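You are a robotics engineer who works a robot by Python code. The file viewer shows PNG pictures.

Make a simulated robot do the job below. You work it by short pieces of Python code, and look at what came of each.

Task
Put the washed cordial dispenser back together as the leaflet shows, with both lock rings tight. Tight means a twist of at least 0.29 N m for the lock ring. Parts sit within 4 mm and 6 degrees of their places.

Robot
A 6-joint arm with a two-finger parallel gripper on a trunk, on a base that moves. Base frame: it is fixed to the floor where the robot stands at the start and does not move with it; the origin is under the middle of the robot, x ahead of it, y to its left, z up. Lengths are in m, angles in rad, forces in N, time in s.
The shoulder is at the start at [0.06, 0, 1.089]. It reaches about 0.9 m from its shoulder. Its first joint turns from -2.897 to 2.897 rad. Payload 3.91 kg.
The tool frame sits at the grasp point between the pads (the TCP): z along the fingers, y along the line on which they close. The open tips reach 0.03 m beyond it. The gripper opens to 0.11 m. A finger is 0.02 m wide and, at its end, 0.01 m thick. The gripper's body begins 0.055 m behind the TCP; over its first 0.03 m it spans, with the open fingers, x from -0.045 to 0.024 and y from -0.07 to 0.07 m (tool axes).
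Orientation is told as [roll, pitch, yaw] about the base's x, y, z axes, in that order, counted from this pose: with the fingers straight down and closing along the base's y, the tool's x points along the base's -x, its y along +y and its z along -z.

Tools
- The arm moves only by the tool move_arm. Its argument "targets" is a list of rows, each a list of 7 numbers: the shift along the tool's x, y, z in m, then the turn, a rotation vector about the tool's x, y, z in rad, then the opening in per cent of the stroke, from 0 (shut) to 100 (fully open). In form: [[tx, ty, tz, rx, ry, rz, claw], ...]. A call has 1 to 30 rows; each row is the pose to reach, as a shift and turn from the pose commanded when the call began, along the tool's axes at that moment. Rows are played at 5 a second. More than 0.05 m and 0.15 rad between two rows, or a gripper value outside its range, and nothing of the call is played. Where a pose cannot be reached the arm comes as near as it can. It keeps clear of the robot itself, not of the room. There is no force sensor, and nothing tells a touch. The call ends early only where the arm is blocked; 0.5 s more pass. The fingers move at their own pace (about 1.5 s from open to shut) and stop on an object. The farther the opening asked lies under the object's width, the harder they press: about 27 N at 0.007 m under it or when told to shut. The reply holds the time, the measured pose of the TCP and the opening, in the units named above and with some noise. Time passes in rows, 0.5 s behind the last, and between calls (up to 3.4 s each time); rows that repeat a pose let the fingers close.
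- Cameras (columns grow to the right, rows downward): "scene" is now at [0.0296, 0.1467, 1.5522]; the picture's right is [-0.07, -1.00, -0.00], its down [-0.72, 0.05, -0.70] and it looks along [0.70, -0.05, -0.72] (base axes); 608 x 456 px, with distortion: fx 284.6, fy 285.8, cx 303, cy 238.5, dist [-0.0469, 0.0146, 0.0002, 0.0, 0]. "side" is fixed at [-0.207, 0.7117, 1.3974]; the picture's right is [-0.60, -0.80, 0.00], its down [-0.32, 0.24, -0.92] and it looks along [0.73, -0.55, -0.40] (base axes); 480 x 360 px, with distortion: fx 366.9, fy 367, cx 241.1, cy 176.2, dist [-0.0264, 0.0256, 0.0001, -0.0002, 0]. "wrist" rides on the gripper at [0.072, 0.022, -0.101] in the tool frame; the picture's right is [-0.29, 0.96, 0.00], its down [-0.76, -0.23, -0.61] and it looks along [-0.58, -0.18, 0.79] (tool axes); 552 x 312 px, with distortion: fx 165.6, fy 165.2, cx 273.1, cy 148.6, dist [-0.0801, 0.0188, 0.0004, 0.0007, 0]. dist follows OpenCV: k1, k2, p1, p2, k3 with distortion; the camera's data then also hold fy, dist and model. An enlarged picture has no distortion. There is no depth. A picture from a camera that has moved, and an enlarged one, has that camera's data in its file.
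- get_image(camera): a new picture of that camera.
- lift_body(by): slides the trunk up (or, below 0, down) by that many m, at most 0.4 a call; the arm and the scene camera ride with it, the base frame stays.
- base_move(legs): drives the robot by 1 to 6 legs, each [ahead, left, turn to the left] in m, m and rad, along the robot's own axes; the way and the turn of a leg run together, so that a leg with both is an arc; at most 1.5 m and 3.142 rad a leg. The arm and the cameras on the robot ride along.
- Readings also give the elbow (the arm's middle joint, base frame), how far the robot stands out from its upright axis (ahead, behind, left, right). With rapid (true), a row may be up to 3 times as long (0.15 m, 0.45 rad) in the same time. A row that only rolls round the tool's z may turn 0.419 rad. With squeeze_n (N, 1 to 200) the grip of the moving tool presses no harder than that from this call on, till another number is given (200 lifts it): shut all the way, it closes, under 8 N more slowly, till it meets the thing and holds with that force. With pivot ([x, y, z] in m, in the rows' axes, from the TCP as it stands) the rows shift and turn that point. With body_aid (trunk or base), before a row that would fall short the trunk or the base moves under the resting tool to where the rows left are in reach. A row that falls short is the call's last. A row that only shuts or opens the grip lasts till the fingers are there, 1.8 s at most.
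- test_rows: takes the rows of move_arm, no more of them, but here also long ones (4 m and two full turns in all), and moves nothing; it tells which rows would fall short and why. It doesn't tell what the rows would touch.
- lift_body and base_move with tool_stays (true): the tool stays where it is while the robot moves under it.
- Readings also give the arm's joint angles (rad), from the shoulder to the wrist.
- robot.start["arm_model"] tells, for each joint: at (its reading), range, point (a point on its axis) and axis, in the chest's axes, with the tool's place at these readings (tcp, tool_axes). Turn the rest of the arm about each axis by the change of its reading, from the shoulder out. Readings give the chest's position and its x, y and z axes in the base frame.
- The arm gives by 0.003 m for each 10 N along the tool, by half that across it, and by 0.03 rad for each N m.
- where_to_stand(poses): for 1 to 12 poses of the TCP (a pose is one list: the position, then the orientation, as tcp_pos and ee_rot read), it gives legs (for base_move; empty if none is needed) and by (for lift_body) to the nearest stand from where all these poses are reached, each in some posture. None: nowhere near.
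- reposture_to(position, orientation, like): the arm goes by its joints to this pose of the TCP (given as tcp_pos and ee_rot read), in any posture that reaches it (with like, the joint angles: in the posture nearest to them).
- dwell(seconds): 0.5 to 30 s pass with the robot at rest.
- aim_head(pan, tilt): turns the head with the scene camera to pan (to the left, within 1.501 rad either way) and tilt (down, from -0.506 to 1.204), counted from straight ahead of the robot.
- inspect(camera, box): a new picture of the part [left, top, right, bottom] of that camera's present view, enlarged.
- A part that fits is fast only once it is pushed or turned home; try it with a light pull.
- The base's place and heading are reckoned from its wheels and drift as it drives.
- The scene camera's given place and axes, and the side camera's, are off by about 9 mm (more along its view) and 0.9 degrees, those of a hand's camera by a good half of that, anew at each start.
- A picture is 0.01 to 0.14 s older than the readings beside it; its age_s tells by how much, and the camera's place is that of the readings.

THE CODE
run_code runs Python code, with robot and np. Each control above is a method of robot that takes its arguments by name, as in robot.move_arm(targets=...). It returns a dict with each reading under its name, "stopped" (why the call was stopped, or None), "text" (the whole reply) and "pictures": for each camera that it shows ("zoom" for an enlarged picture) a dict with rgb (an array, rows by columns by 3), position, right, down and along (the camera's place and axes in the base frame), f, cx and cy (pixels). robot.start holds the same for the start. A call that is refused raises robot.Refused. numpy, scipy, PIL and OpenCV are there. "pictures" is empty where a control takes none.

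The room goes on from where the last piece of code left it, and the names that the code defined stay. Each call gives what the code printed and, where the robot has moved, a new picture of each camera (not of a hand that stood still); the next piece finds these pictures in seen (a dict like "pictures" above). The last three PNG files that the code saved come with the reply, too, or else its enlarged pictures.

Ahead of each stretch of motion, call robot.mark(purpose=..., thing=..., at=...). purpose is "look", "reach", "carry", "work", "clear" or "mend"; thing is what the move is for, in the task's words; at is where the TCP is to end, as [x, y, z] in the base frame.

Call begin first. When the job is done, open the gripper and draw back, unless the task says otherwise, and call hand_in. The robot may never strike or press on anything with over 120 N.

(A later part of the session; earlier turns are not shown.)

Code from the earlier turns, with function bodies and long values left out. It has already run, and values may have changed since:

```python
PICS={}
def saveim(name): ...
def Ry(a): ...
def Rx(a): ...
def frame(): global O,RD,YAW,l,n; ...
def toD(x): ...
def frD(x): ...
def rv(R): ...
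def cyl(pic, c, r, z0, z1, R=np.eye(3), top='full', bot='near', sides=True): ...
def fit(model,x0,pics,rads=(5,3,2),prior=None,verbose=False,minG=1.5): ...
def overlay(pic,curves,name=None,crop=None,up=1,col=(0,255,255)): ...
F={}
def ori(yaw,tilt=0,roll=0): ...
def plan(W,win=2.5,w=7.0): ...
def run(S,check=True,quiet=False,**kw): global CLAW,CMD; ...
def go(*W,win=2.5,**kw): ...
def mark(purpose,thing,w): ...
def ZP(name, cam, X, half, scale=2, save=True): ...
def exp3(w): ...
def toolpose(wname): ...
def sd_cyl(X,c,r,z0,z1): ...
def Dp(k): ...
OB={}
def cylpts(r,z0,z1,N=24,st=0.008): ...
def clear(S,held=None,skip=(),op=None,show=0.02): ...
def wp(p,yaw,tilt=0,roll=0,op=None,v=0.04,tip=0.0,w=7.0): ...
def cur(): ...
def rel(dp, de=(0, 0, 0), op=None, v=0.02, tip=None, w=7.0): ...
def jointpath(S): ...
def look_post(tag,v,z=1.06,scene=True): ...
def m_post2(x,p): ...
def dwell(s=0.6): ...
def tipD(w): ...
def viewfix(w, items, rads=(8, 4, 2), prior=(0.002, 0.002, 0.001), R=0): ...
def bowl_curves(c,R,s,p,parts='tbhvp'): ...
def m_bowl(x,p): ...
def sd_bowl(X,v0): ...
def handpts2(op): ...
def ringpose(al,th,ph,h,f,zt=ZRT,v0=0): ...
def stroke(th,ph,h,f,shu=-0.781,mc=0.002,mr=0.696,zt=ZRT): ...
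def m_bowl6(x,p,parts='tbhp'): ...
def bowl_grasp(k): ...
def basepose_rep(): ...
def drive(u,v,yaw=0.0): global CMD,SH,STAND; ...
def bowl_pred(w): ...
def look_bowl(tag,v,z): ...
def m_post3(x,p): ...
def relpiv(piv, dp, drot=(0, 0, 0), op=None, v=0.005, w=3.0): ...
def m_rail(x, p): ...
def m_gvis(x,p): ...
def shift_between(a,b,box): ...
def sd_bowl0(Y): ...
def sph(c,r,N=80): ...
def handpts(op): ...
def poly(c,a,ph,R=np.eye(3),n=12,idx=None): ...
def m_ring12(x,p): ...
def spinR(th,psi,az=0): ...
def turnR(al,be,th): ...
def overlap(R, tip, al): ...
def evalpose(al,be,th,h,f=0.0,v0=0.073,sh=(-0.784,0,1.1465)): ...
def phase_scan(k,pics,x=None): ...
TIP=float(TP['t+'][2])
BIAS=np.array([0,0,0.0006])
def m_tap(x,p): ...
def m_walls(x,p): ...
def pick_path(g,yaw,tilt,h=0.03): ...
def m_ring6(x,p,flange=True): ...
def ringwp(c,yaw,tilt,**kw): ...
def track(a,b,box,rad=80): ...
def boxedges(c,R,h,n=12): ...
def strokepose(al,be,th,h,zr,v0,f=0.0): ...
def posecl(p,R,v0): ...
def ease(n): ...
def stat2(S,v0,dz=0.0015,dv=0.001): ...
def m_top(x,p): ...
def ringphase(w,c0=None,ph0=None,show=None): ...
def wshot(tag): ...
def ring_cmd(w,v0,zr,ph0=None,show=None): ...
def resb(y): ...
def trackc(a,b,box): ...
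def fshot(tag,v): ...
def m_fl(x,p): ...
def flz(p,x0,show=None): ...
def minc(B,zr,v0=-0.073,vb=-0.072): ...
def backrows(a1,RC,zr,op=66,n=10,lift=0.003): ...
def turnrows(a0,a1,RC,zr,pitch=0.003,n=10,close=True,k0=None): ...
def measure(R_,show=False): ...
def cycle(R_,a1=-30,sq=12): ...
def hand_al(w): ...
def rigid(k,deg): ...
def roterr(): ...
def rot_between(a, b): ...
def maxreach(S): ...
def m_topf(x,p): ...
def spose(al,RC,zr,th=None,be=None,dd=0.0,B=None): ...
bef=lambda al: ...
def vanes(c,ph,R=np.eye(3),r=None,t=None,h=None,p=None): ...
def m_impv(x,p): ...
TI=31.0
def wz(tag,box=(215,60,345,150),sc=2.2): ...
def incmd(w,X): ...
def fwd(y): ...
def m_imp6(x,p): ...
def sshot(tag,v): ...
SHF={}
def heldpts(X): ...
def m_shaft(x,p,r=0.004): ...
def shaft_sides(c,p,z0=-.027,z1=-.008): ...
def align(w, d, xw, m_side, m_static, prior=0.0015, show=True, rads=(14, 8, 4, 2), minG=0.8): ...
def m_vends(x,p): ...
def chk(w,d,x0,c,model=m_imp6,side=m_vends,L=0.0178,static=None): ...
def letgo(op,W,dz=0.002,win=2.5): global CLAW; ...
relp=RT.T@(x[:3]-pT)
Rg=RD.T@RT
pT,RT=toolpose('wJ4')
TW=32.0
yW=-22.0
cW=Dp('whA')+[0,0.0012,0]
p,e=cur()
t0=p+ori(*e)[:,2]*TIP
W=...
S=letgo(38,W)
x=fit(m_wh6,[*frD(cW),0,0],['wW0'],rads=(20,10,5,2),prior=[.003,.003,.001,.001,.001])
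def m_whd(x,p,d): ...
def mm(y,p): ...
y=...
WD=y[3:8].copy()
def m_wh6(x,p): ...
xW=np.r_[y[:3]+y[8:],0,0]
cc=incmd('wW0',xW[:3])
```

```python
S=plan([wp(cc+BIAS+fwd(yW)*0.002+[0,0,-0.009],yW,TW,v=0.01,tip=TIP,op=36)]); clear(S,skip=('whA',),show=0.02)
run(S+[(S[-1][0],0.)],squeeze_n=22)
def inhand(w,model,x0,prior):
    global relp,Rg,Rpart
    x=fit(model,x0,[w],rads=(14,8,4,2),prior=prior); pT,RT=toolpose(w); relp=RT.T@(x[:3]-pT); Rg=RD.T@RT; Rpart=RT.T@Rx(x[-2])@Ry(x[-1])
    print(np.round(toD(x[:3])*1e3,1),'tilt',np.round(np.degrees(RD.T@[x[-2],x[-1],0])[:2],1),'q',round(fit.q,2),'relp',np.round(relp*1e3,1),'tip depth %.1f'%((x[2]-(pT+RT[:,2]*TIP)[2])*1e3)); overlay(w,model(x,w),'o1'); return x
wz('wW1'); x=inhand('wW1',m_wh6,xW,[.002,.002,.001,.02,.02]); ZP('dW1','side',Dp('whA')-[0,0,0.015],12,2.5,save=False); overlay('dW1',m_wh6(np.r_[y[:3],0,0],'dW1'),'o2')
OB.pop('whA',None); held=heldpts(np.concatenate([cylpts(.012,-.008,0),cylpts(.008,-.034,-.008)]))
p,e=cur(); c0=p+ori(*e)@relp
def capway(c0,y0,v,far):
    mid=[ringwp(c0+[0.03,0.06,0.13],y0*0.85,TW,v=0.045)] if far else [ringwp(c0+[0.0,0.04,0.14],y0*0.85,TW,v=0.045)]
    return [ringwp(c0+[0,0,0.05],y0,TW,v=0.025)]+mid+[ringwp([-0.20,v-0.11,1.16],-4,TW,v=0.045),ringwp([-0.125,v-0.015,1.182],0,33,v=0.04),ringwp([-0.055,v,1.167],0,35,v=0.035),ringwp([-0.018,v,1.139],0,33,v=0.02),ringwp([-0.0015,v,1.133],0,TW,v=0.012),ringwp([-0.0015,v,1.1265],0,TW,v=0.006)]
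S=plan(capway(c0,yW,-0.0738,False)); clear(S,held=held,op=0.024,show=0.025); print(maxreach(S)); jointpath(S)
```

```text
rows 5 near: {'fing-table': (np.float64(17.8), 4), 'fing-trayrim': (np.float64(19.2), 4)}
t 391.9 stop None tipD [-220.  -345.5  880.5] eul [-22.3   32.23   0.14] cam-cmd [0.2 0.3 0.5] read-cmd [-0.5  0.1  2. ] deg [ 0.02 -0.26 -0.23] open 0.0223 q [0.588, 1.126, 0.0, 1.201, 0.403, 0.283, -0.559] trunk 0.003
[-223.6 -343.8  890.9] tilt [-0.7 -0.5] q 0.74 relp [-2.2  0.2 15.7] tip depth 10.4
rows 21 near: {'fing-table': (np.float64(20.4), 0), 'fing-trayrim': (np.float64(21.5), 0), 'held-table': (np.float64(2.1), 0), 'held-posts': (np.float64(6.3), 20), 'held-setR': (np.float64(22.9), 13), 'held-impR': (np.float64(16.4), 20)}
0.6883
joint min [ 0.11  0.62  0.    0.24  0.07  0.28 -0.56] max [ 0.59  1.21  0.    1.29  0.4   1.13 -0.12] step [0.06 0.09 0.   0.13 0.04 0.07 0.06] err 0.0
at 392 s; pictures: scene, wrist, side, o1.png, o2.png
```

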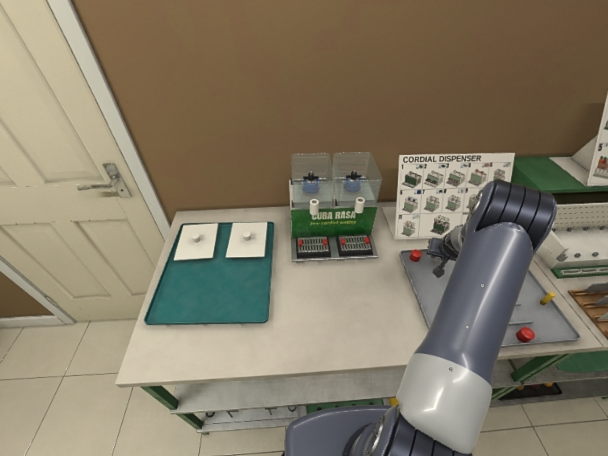

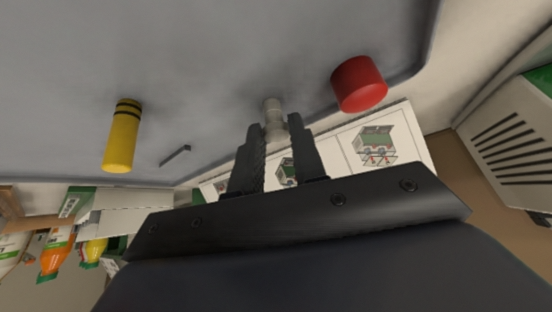

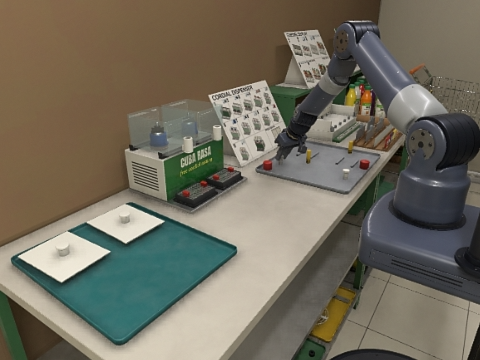

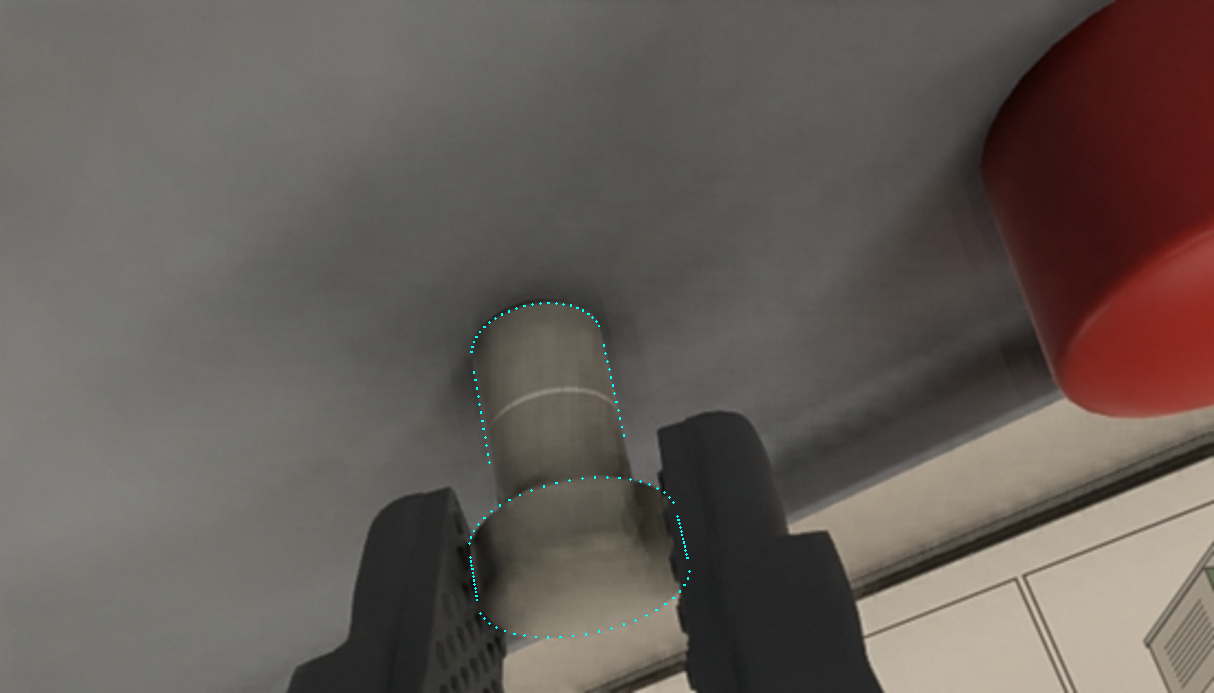

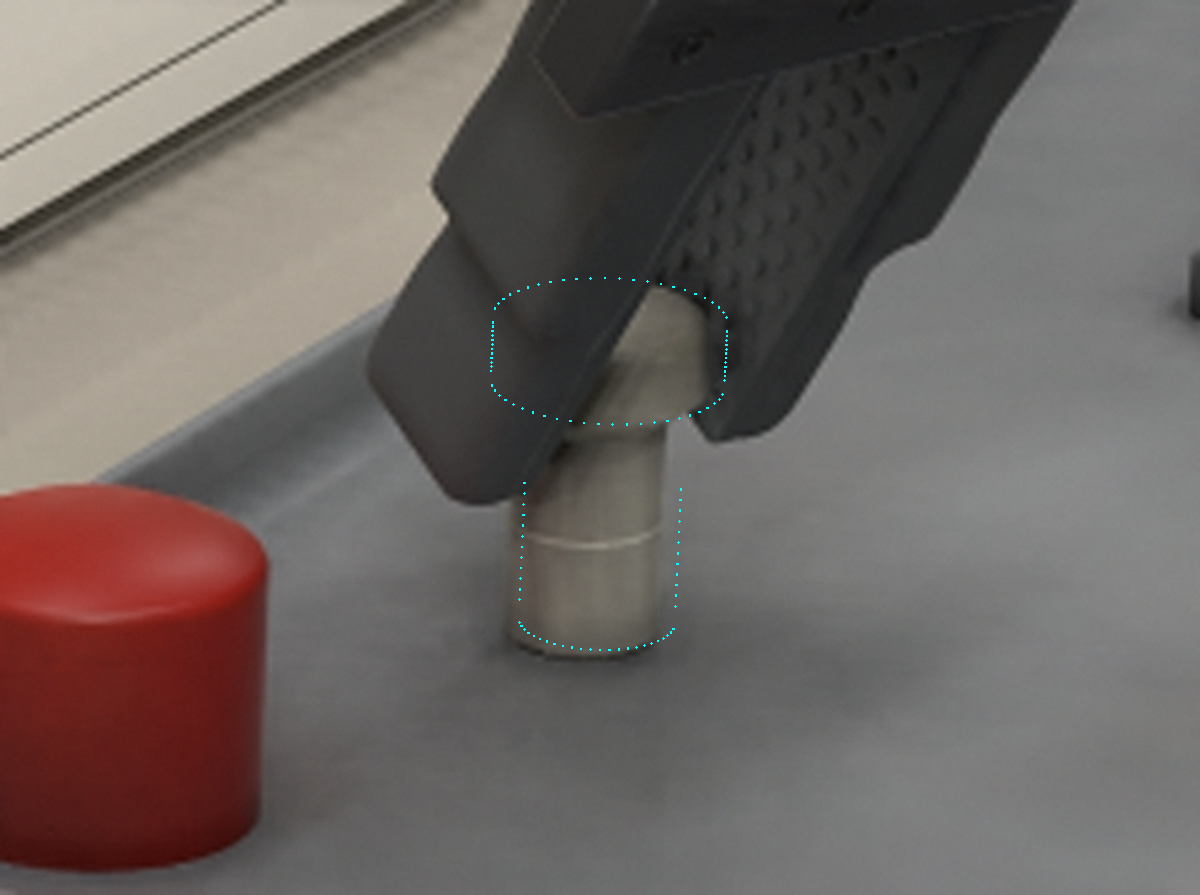

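```python
mark('carry','white cap',ringwp([0,-0.073,1.110],0,TW))
run(S); wz('wW2'); ZP('dW2','side',[0,-0.073,1.095],14,2.5,save=False)
def m_whs(x,p):
    R=Rx(x[3])@Ry(x[4]); return cyl(p,x[:3],WD[1],-WD[2],-.020,R,top=None,bot='near')
def chk2(w,d,c,model,side,L,static,tp=0.02):
    pT,RT=toolpose(w); a=rv(RT@Rpart); Q=RT@Rpart; ax=Q[:,2]; x0=[*(pT+RT@relp),-ax[1],ax[0]]
    x=fit(model,x0,[w],rads=(6,4,2),prior=[.001,.001,.001,tp,tp]); print('in hand',np.round((RT.T@(x[:3]-pT)-relp)*1e3,2),'tilt',np.round(np.degrees(RD.T@[x[-2],x[-1],0])[:2],1),round(fit.q,2))
    def mm(y,p):
        xx=x.copy(); xx[:3]+=y[3:6]; xx[3:]+=y[6:8]
        if PICS[p]['cam']=='wrist': return [cv-y[:3] for cv in static(p)]+model(xx,p)
        xx[:3]+=y[:3]; return side(xx,p)
    y=fit(mm,np.zeros(8),[w]+list(d),rads=(14,8,4,2),prior=[.0015]*3+[.001]*3+[tp]*2,minG=0.8); xx=x.copy(); xx[:3]+=y[:3]+y[3:6]; xx[3:]+=y[6:8]
    print('pose error',np.round(y[:3]@RD*1e3,2),'part',np.round(y[3:6]@RD*1e3,2),'tilt',np.round(np.degrees(RD.T@[xx[3],xx[4],0])[:2],1),'q',round(fit.q,2))
    for i,p in enumerate([w]+list(d)): overlay(p,mm(y,p),'o%d'%(i+1))
    bot=xx[:3]+Rx(xx[3])@Ry(xx[4])@[0,0,-L]; o=(bot-c)@RD*1e3; print('bottom - target',np.round(o,2)); return xx,o
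def imp_static(c,p,tip=True):
    h=c+[0,0,-0.012]; return (shaft_sides(c,p,-.0095,-.002) if tip else [])+cyl(p,h,.0097,-.009,0,top=None,bot=None)
x,o=chk2('wW2',['dW2'],SHF['R'],m_wh6,m_whs,WD[2],lambda p:imp_static(SHF['R'],p))
```

```text
t 396.6 stop None tipD [   4.8  -73.3 1116.2] eul [-0.   32.18 -0.14] cam-cmd [2.3 0.8 0.7] read-cmd [ 0.8 -0.4  0.4] deg [-0.12 -0.18 -0.07] open 0.0223 q [0.11, 1.208, 0.0, 0.244, 0.061, 1.129, -0.119] trunk 0.003
in hand [ 0.31  0.48 -0.47] tilt [-1.4 -0.8] 0.8
pose error [ 1.21  0.32 -2.07] part [ 0.09 -0.02 -0.06] tilt [-1.4 -0.8] q 0.86
bottom - target [1.66 0.03 3.45]
at 397 s; pictures: scene, wrist, side, o1.png, o2.png
```

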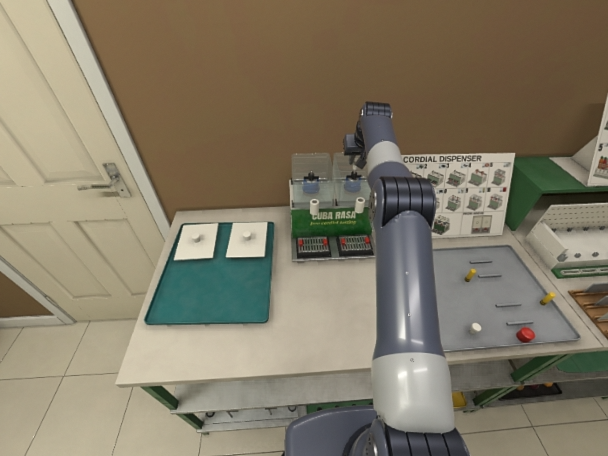

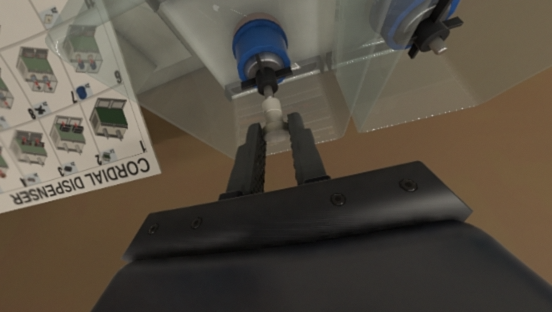

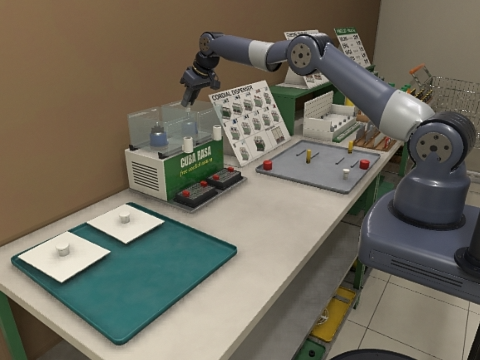

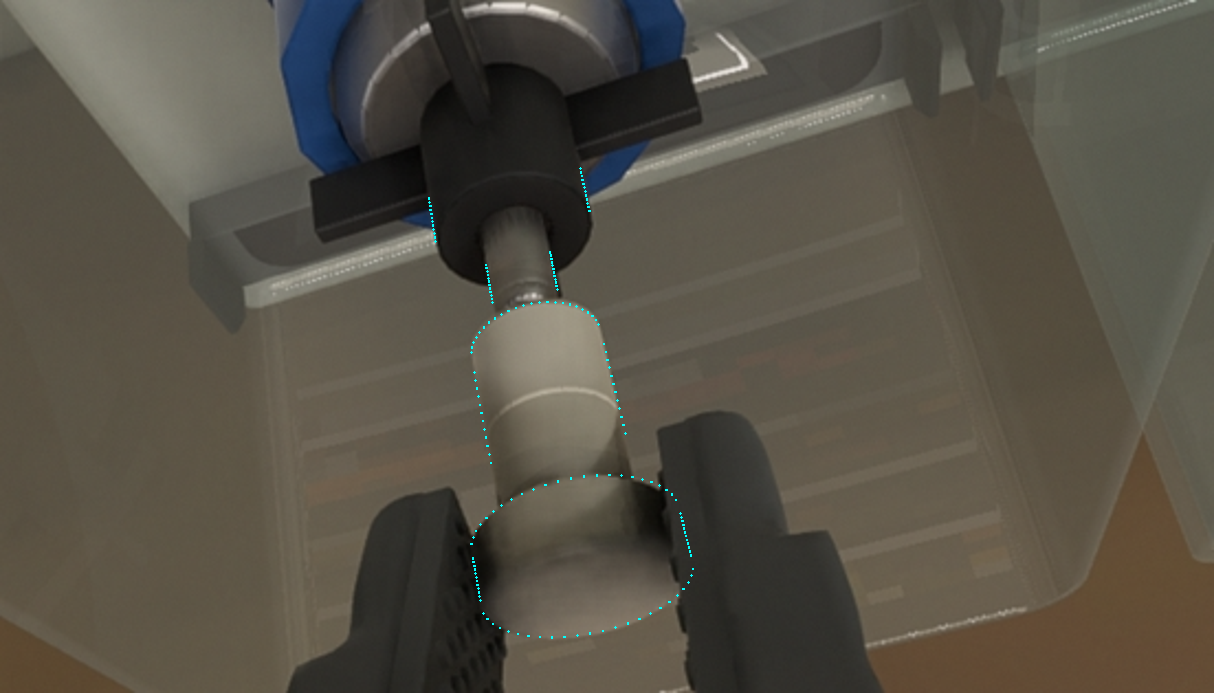

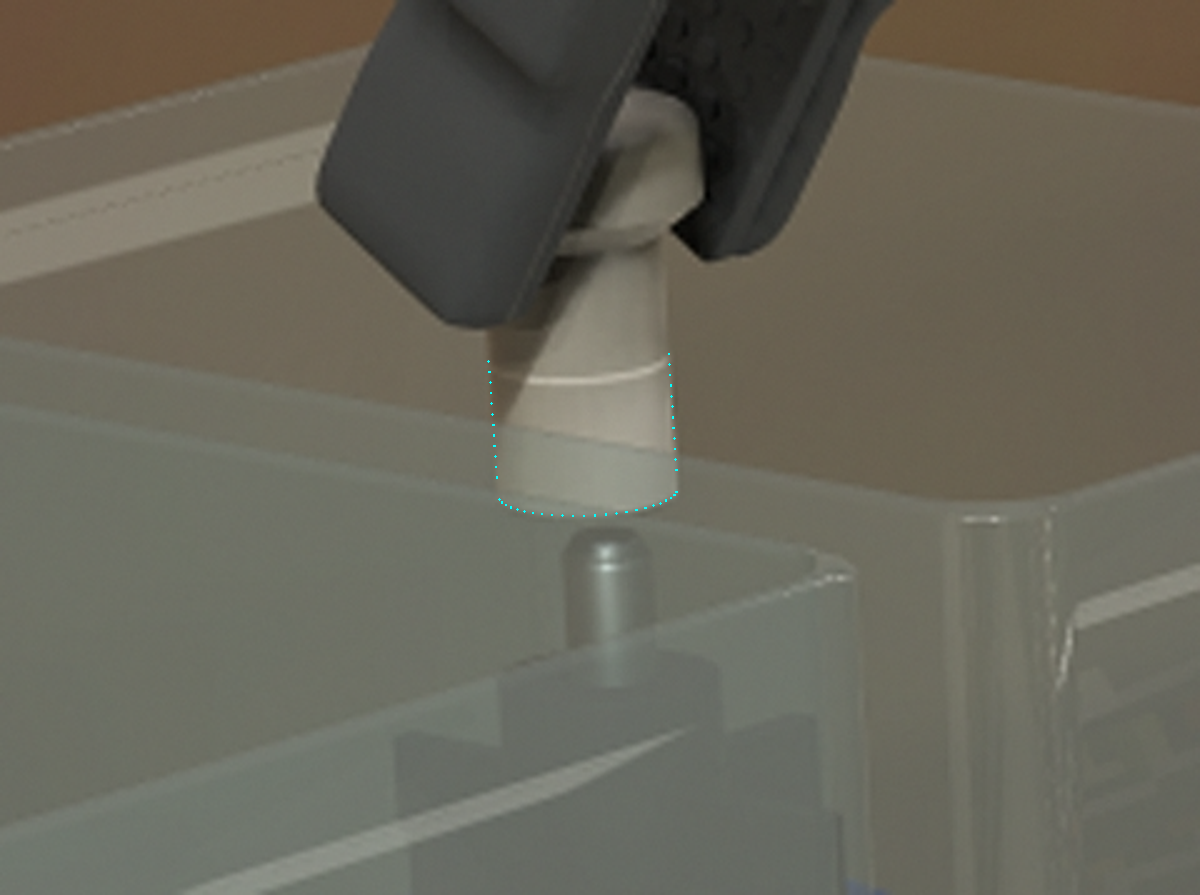

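```python
go(rel([-1.3,-0.1,-2],v=0.002),rel([-1.3,-0.1,-8.5],v=0.0025))
wz('wW3'); ZP('dW3','side',[0,-0.073,1.095],14,2.5,save=False)
x,o=chk2('wW3',['dW3'],SHF['R'],m_wh6,m_whs,WD[2],lambda p:imp_static(SHF['R'],p,False))
```

```text
t 398.3 stop None tipD [   2.7  -72.5 1110. ] eul [-0.13 32.24  0.09] cam-cmd [1.5 1.6 2.9] read-cmd [0.3 1.  2. ] deg [ 0.07 -0.24 -0.09] open 0.0223 q [0.112, 1.199, 0.0, 0.286, 0.066, 1.096, -0.124] trunk 0.003
in hand [ 0.65 -0.05 -1.02] tilt [ 0.  -0.4] 0.65
pose error [ 2.16 -0.68 -2.32] part [ 0.46  0.51 -0.22] tilt [-1.  -0.1] q 0.81
bottom - target [-0.12 -0.05 -2.94]
at 398 s; pictures: scene, wrist, side, o1.png, o2.png
```

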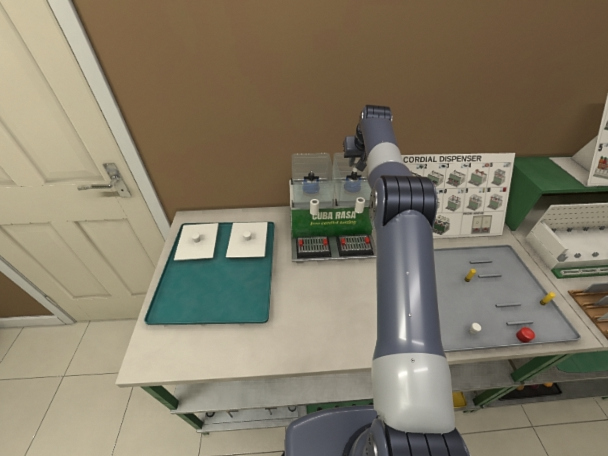

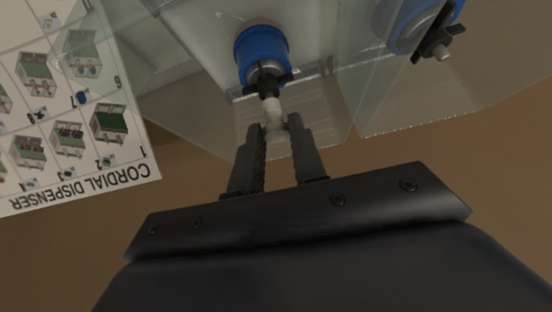

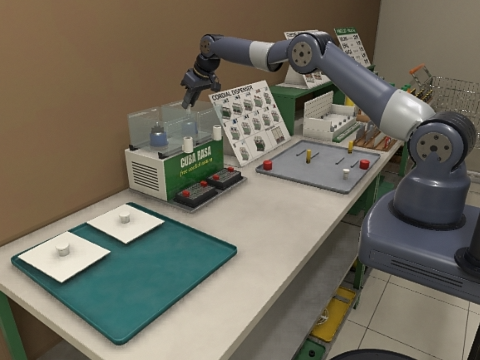

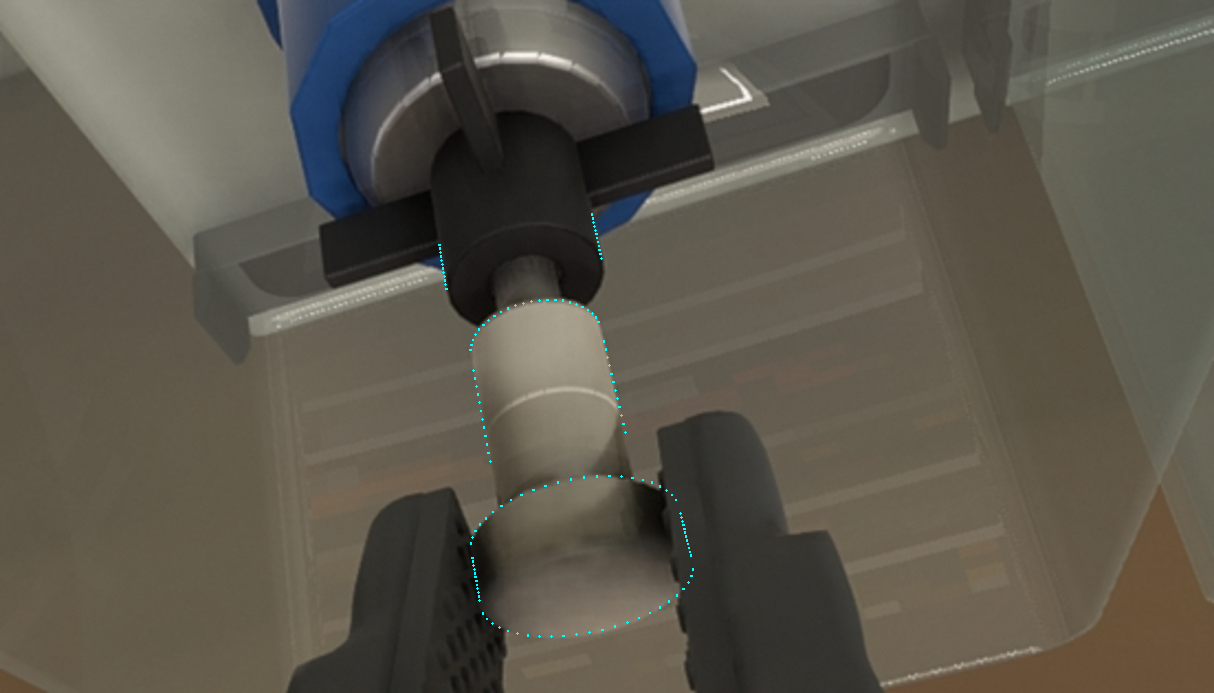

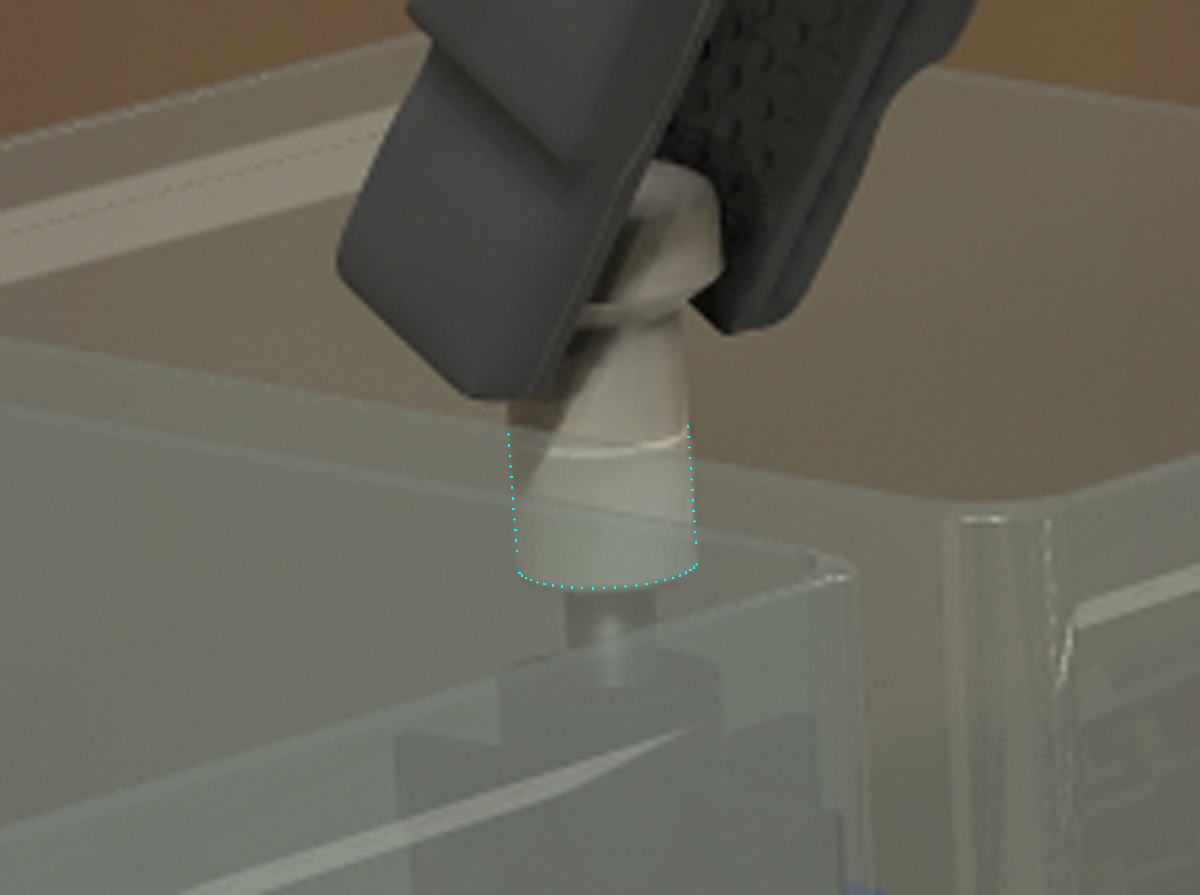

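```python
mark('work','white cap',rel([0,0,-12]))
go(rel([0,0,-12],v=0.003))
wz('wW4'); ZP('dW4','side',[0,-0.073,1.095],14,2.5,save=False)
x,o=chk2('wW4',['dW4'],SHF['R'],m_wh6,m_whs,WD[2],lambda p:imp_static(SHF['R'],p,False))
```

```text
t 399.8 stop None tipD [   3.4  -72.4 1100.1] eul [-0.05 32.44 -0.08] cam-cmd [2.1 1.7 5. ] read-cmd [0.8 1.7 4.6] deg [-0.06 -0.44 -0.09] open 0.0223 q [0.11, 1.203, 0.0, 0.309, 0.065, 1.068, -0.124] trunk 0.003
in hand [ 0.72 -0.11 -1.33] tilt [0.1 0.7] 0.66
pose error [ 2.5  -0.85 -1.77] part [ 0.22 -0.01 -0.13] tilt [0.1 0.8] q 0.77
bottom - target [ -0.16  -0.03 -11.98]
at 400 s; pictures: scene, wrist, side, o1.png, o2.png
```

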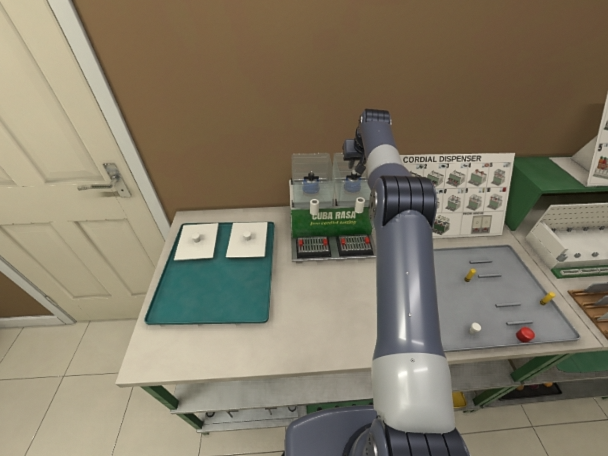

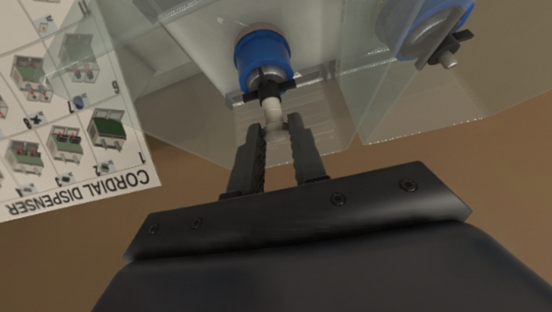

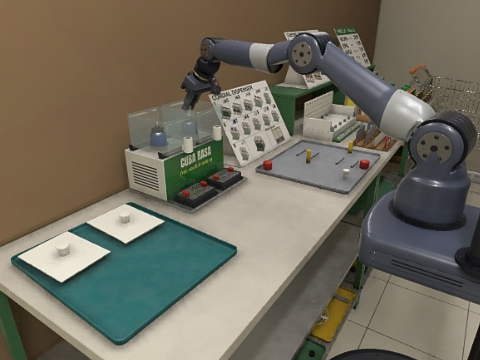

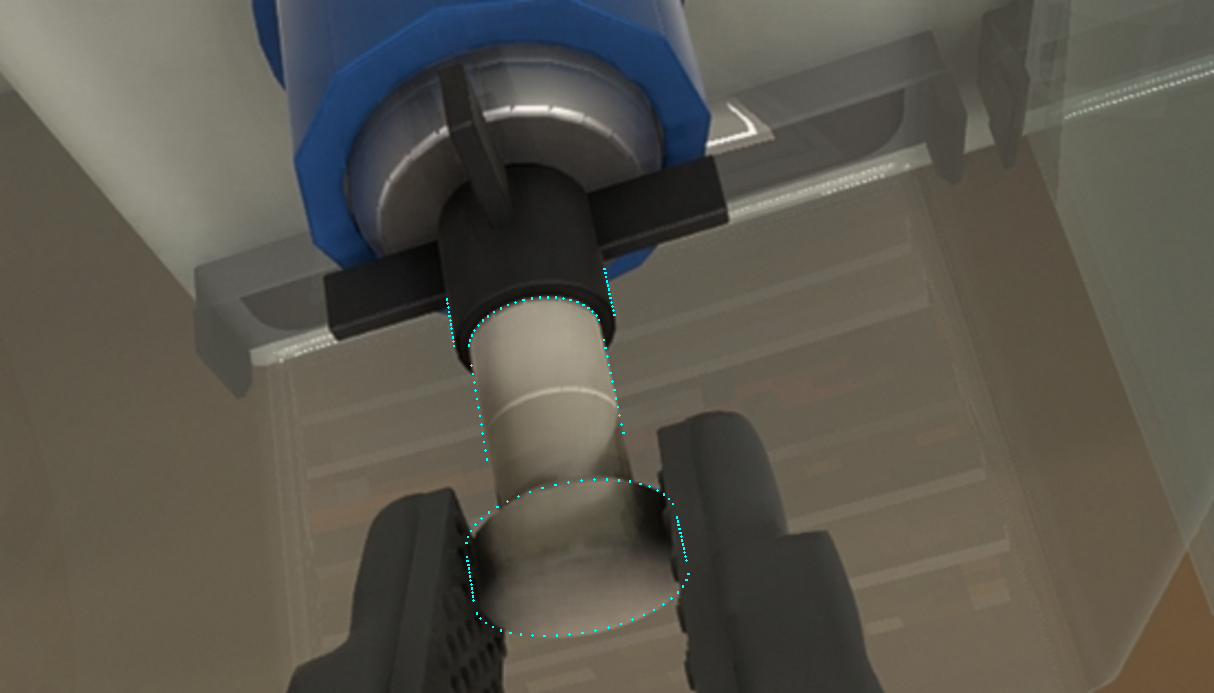

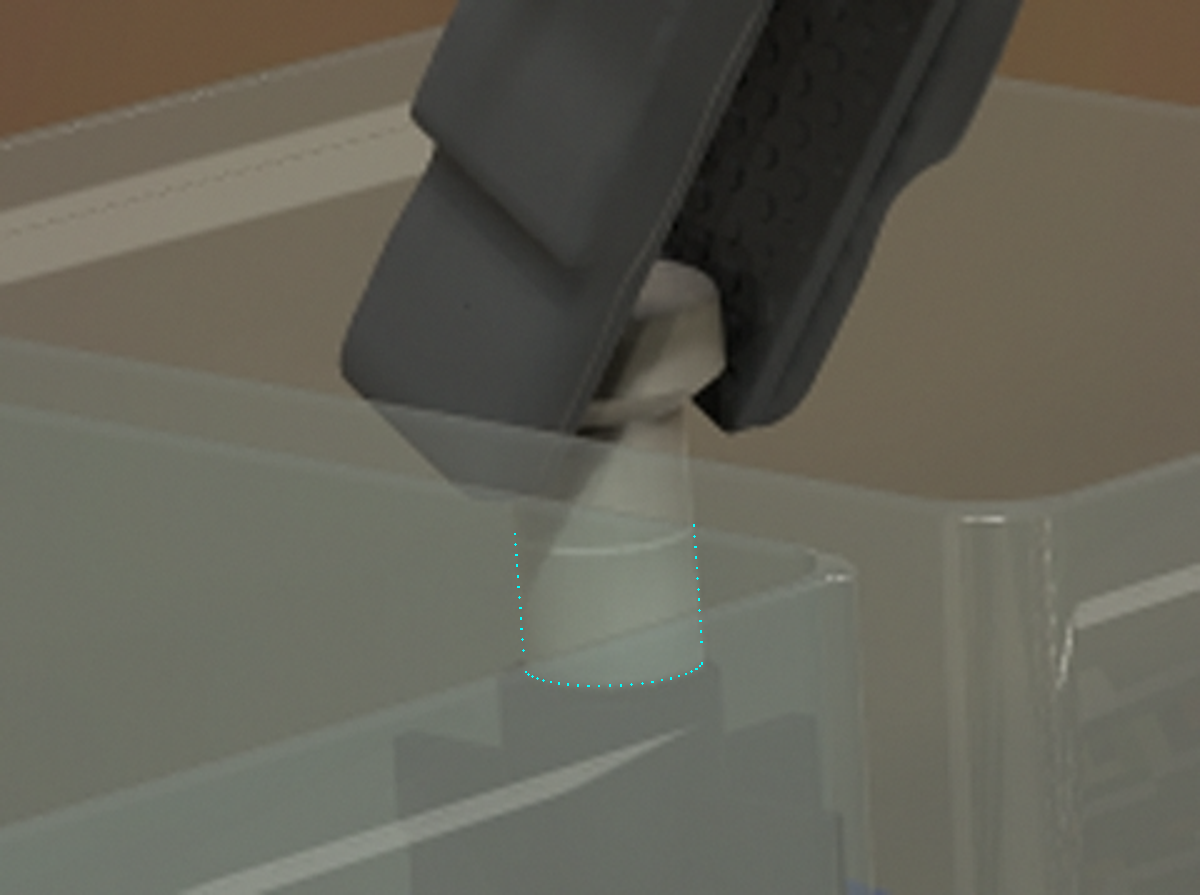

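```python
go(rel([0,0,4.6],v=0.003))
ZP('dW5','side',[0,-0.073,1.095],14,2.5,save=False); wz('wW5')
print('cap px',track('dW4','dW5',[505,520,715,700],30),'hand px',track('dW4','dW5',[330,60,560,380],70))
saveim('dW5')
```

```text
t 400.7 stop None tipD [   4.2  -73.5 1099.5] eul [-0.15 31.85 -0.07] cam-cmd [ 3.1  0.7 -0.1] read-cmd [1.1 1.6 0. ] deg [-0.06  0.15 -0.19] open 0.0223 q [0.11, 1.21, 0.0, 0.288, 0.065, 1.087, -0.122] trunk 0.003
cap px [-0.2505  2.9179] hand px [-3.7221  3.1633]
at 401 s; pictures: scene, wrist, side, dW5.png
```

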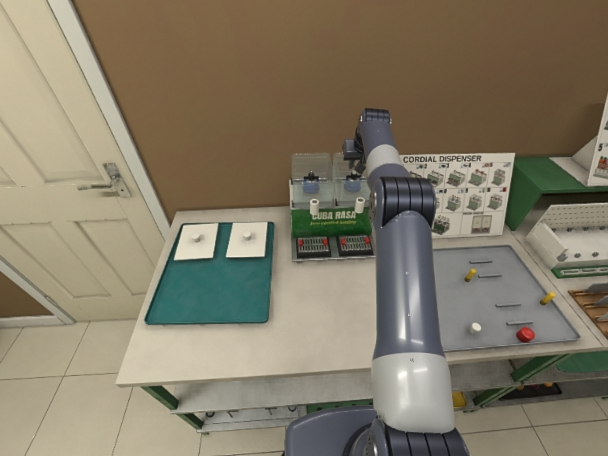

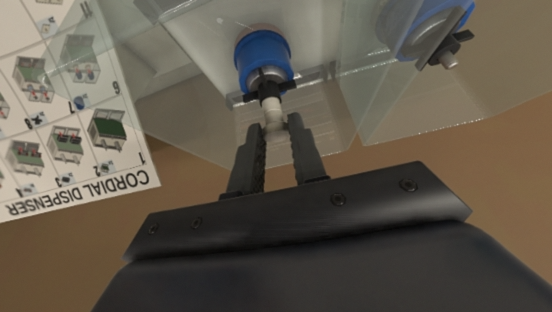

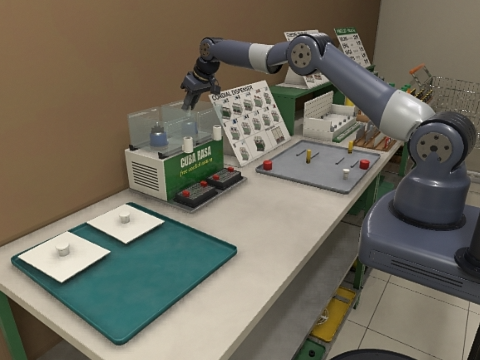

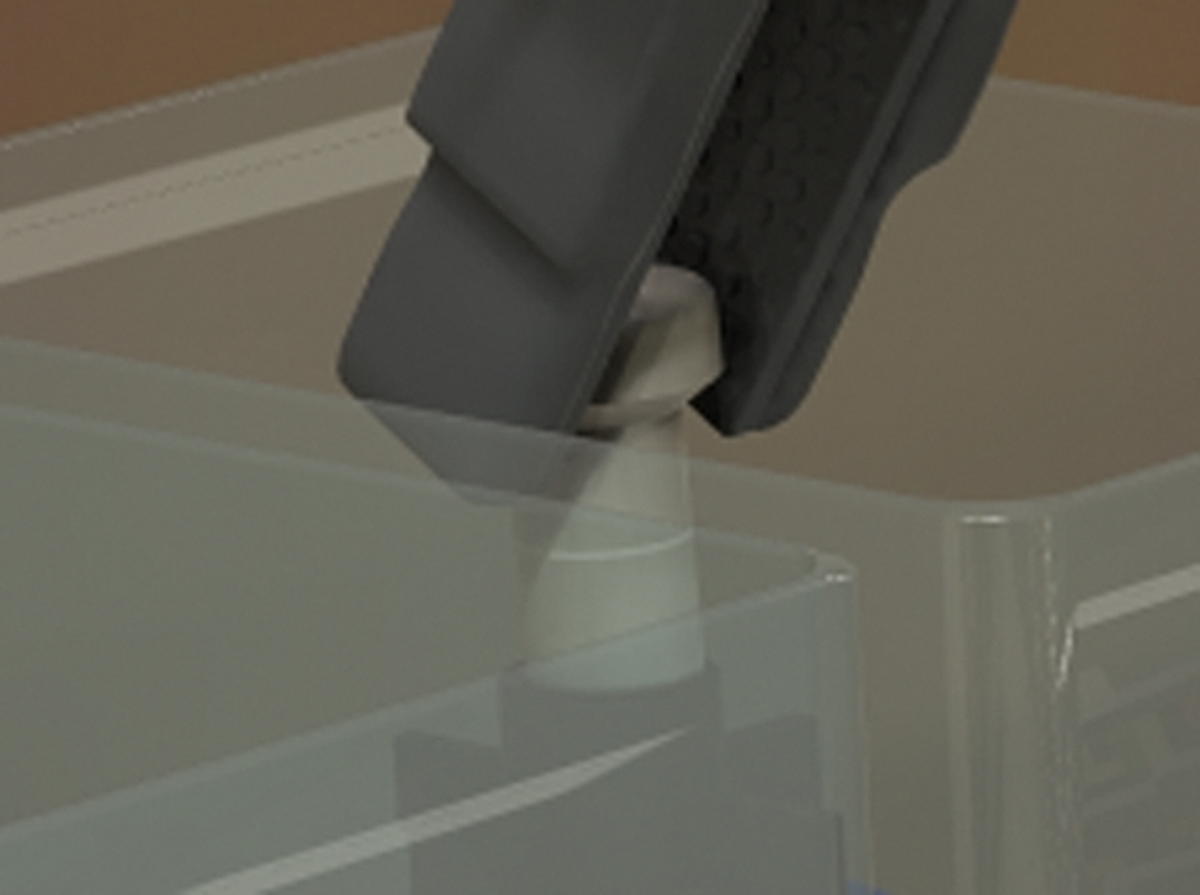

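```python
go(rel([0,0,-7.5],v=0.003))
ZP('dW6','side',[0,-0.073,1.095],14,2.5,save=False); wz('wW6')
print('cap px',track('dW5','dW6',[505,520,715,700],30),'hand px',track('dW5','dW6',[330,60,560,380],70))
saveim('dW6'); saveim('wW6')
```

```text
t 401.9 stop None tipD [   3.7  -72.5 1098.9] eul [-0.1  33.06  0.07] cam-cmd [2.2 1.6 6.5] read-cmd [0.3 1.6 7.1] deg [ 0.06 -1.06 -0.06] open 0.0223 q [0.112, 1.189, 0.0, 0.339, 0.07, 1.038, -0.127] trunk 0.003
cap px [0.6341 2.1518] hand px [6.9532 0.897 ]
at 402 s; pictures: scene, wrist, side, dW6.png, wW6.png
```

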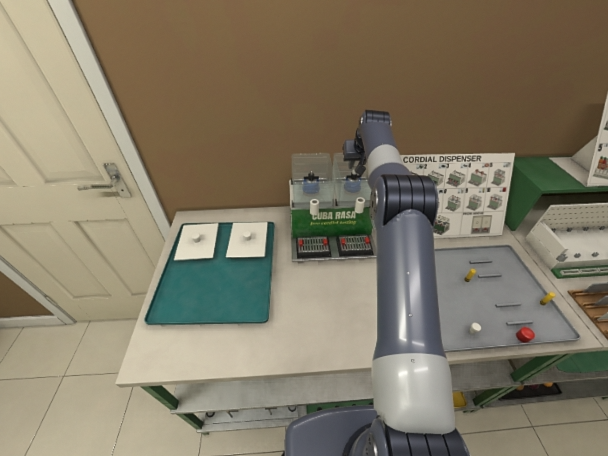

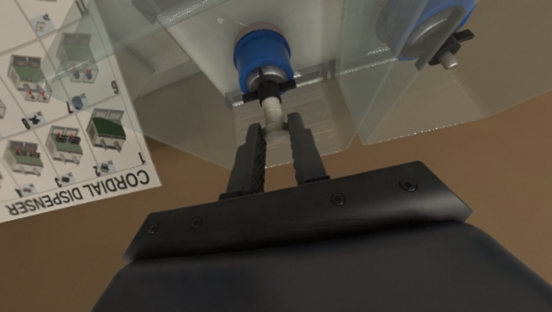

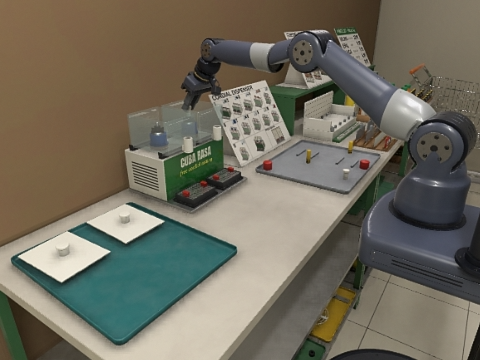

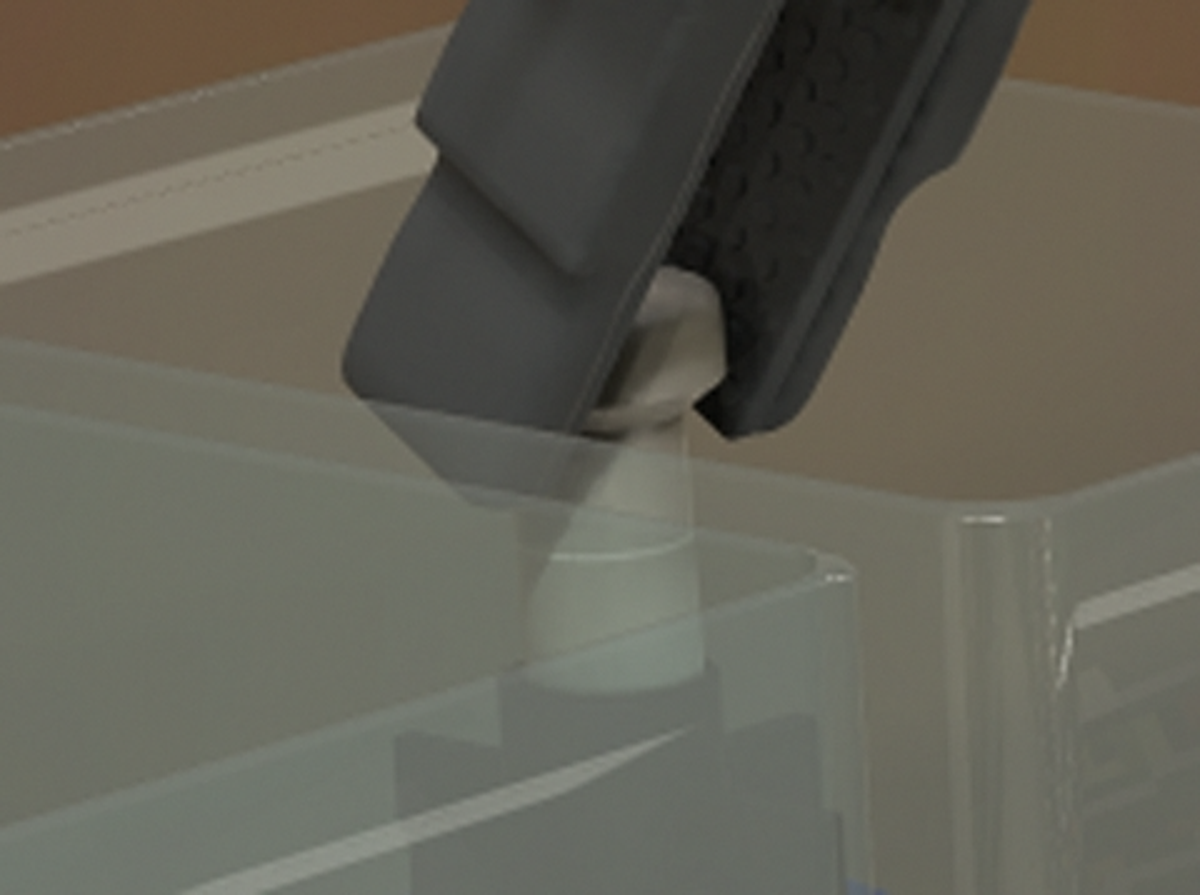

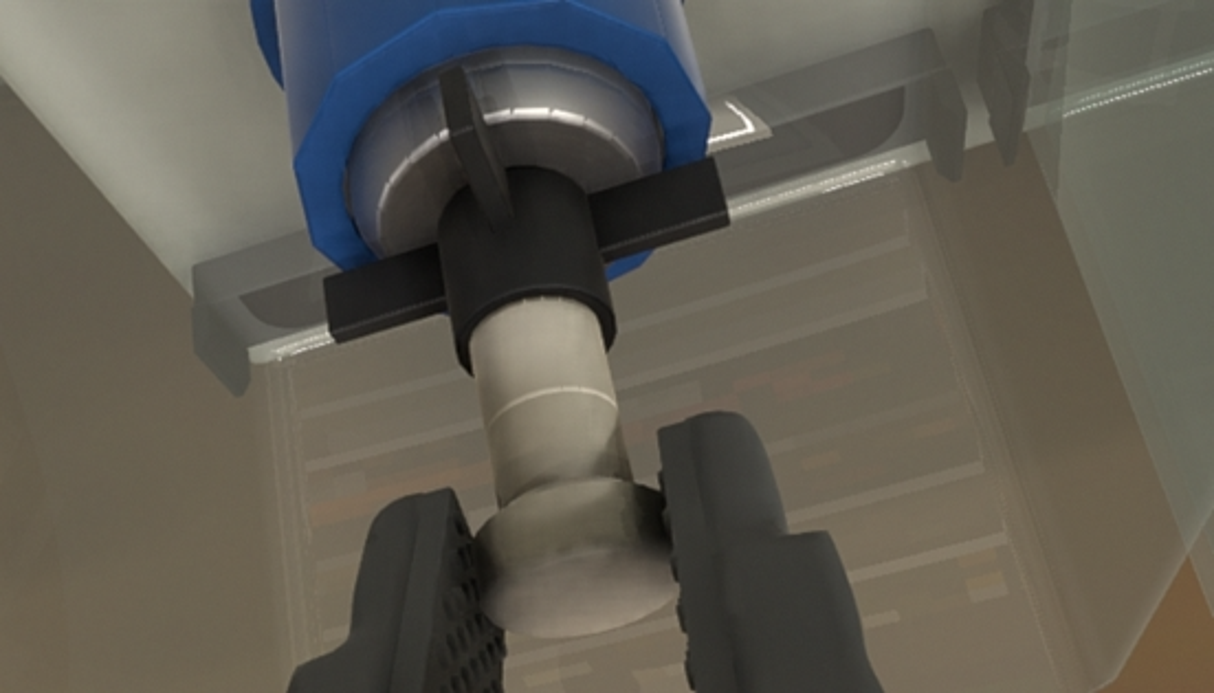

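```python
OB['capR']=lambda W: np.minimum(sd_cyl(W,[0.0005,-0.073],0.008,1.075,1.109),sd_cyl(W,[0.0005,-0.073],0.012,1.101,1.109))
yW=-14.0; cW=Dp('whB')+[-0.001,0.0,0]
p,e=cur(); t0=p+ori(*e)[:,2]*TIP
W=[wp(t0+[-0.006,0,0.024],0,TW,v=0.015,tip=TIP),wp([-0.06,-0.078,1.155],-1,TW,v=0.035,tip=TIP),wp([-0.18,-0.15,1.15],-5,TW,v=0.045,tip=TIP),wp(cW+[0.025,0.025,0.12],yW,TW,v=0.045,tip=TIP),wp(cW+[0,0,0.045],yW,TW,v=0.035,tip=TIP),wp(cW+[0,0,0.011],yW,TW,v=0.02,tip=TIP)]
S=letgo(42,W,dz=0.005); clear(S[2:],show=0.03); print(maxreach(S)); jointpath(S)
mark('reach','white cap',wp(cW+[0,0,-0.01],yW,TW,tip=TIP)); run(S)
def hover_fit(w,model,x0,others=()):
    x=fit(model,x0,[w],rads=(20,10,5,2),prior=[.003,.003,.0008]+[.001]*(len(x0)-3)); cc=incmd(w,x[:3]); print(np.round(toD(x[:3])*1e3,1),'q',round(fit.q,2),'commanded',np.round(cc*1e3,1)); overlay(w,model(x,w),'o1'); return x,cc
wz('wX0'); xW,cc=hover_fit('wX0',m_wh6,[*frD(cW),0,0]); ZP('sT5','scene',[0,-0.073,1.08],24,2)
```

```text
rows 21 near: {'fing-posts': (np.float64(17.5), 0), 'fing-trayrim': (np.float64(28.8), 20), 'fing-whB': (np.float64(12.0), 20), 'fing-setR': (np.float64(25.2), 0), 'fing-impR': (np.float64(18.4), 0), 'fing-capR': (np.float64(7.9), 1)}
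0.6826
joint min [ 0.11  0.48  0.    0.3   0.07  0.4  -2.18] max [ 1.05  1.21  0.    1.88  1.46  1.08 -0.13] step [0.1  0.12 0.   0.19 0.15 0.07 0.2 ] err 0.0
t 406.8 stop None tipD [-481.5 -350.   901.9] eul [-14.11  31.97  -0.18] cam-cmd [1.1 0.1 0.8] read-cmd [-1.7  1.6  0.8] deg [-0.14  0.07 -0.21] open 0.0424 q [1.052, 0.831, 0.0, 1.864, 1.484, 0.393, -2.201] trunk 0.003
[-480.8 -350.1  891.1] q 0.88 commanded [-481.9 -350.1  890.2]
at 407 s; pictures: scene, wrist, side, o1.png, sT5.png
```

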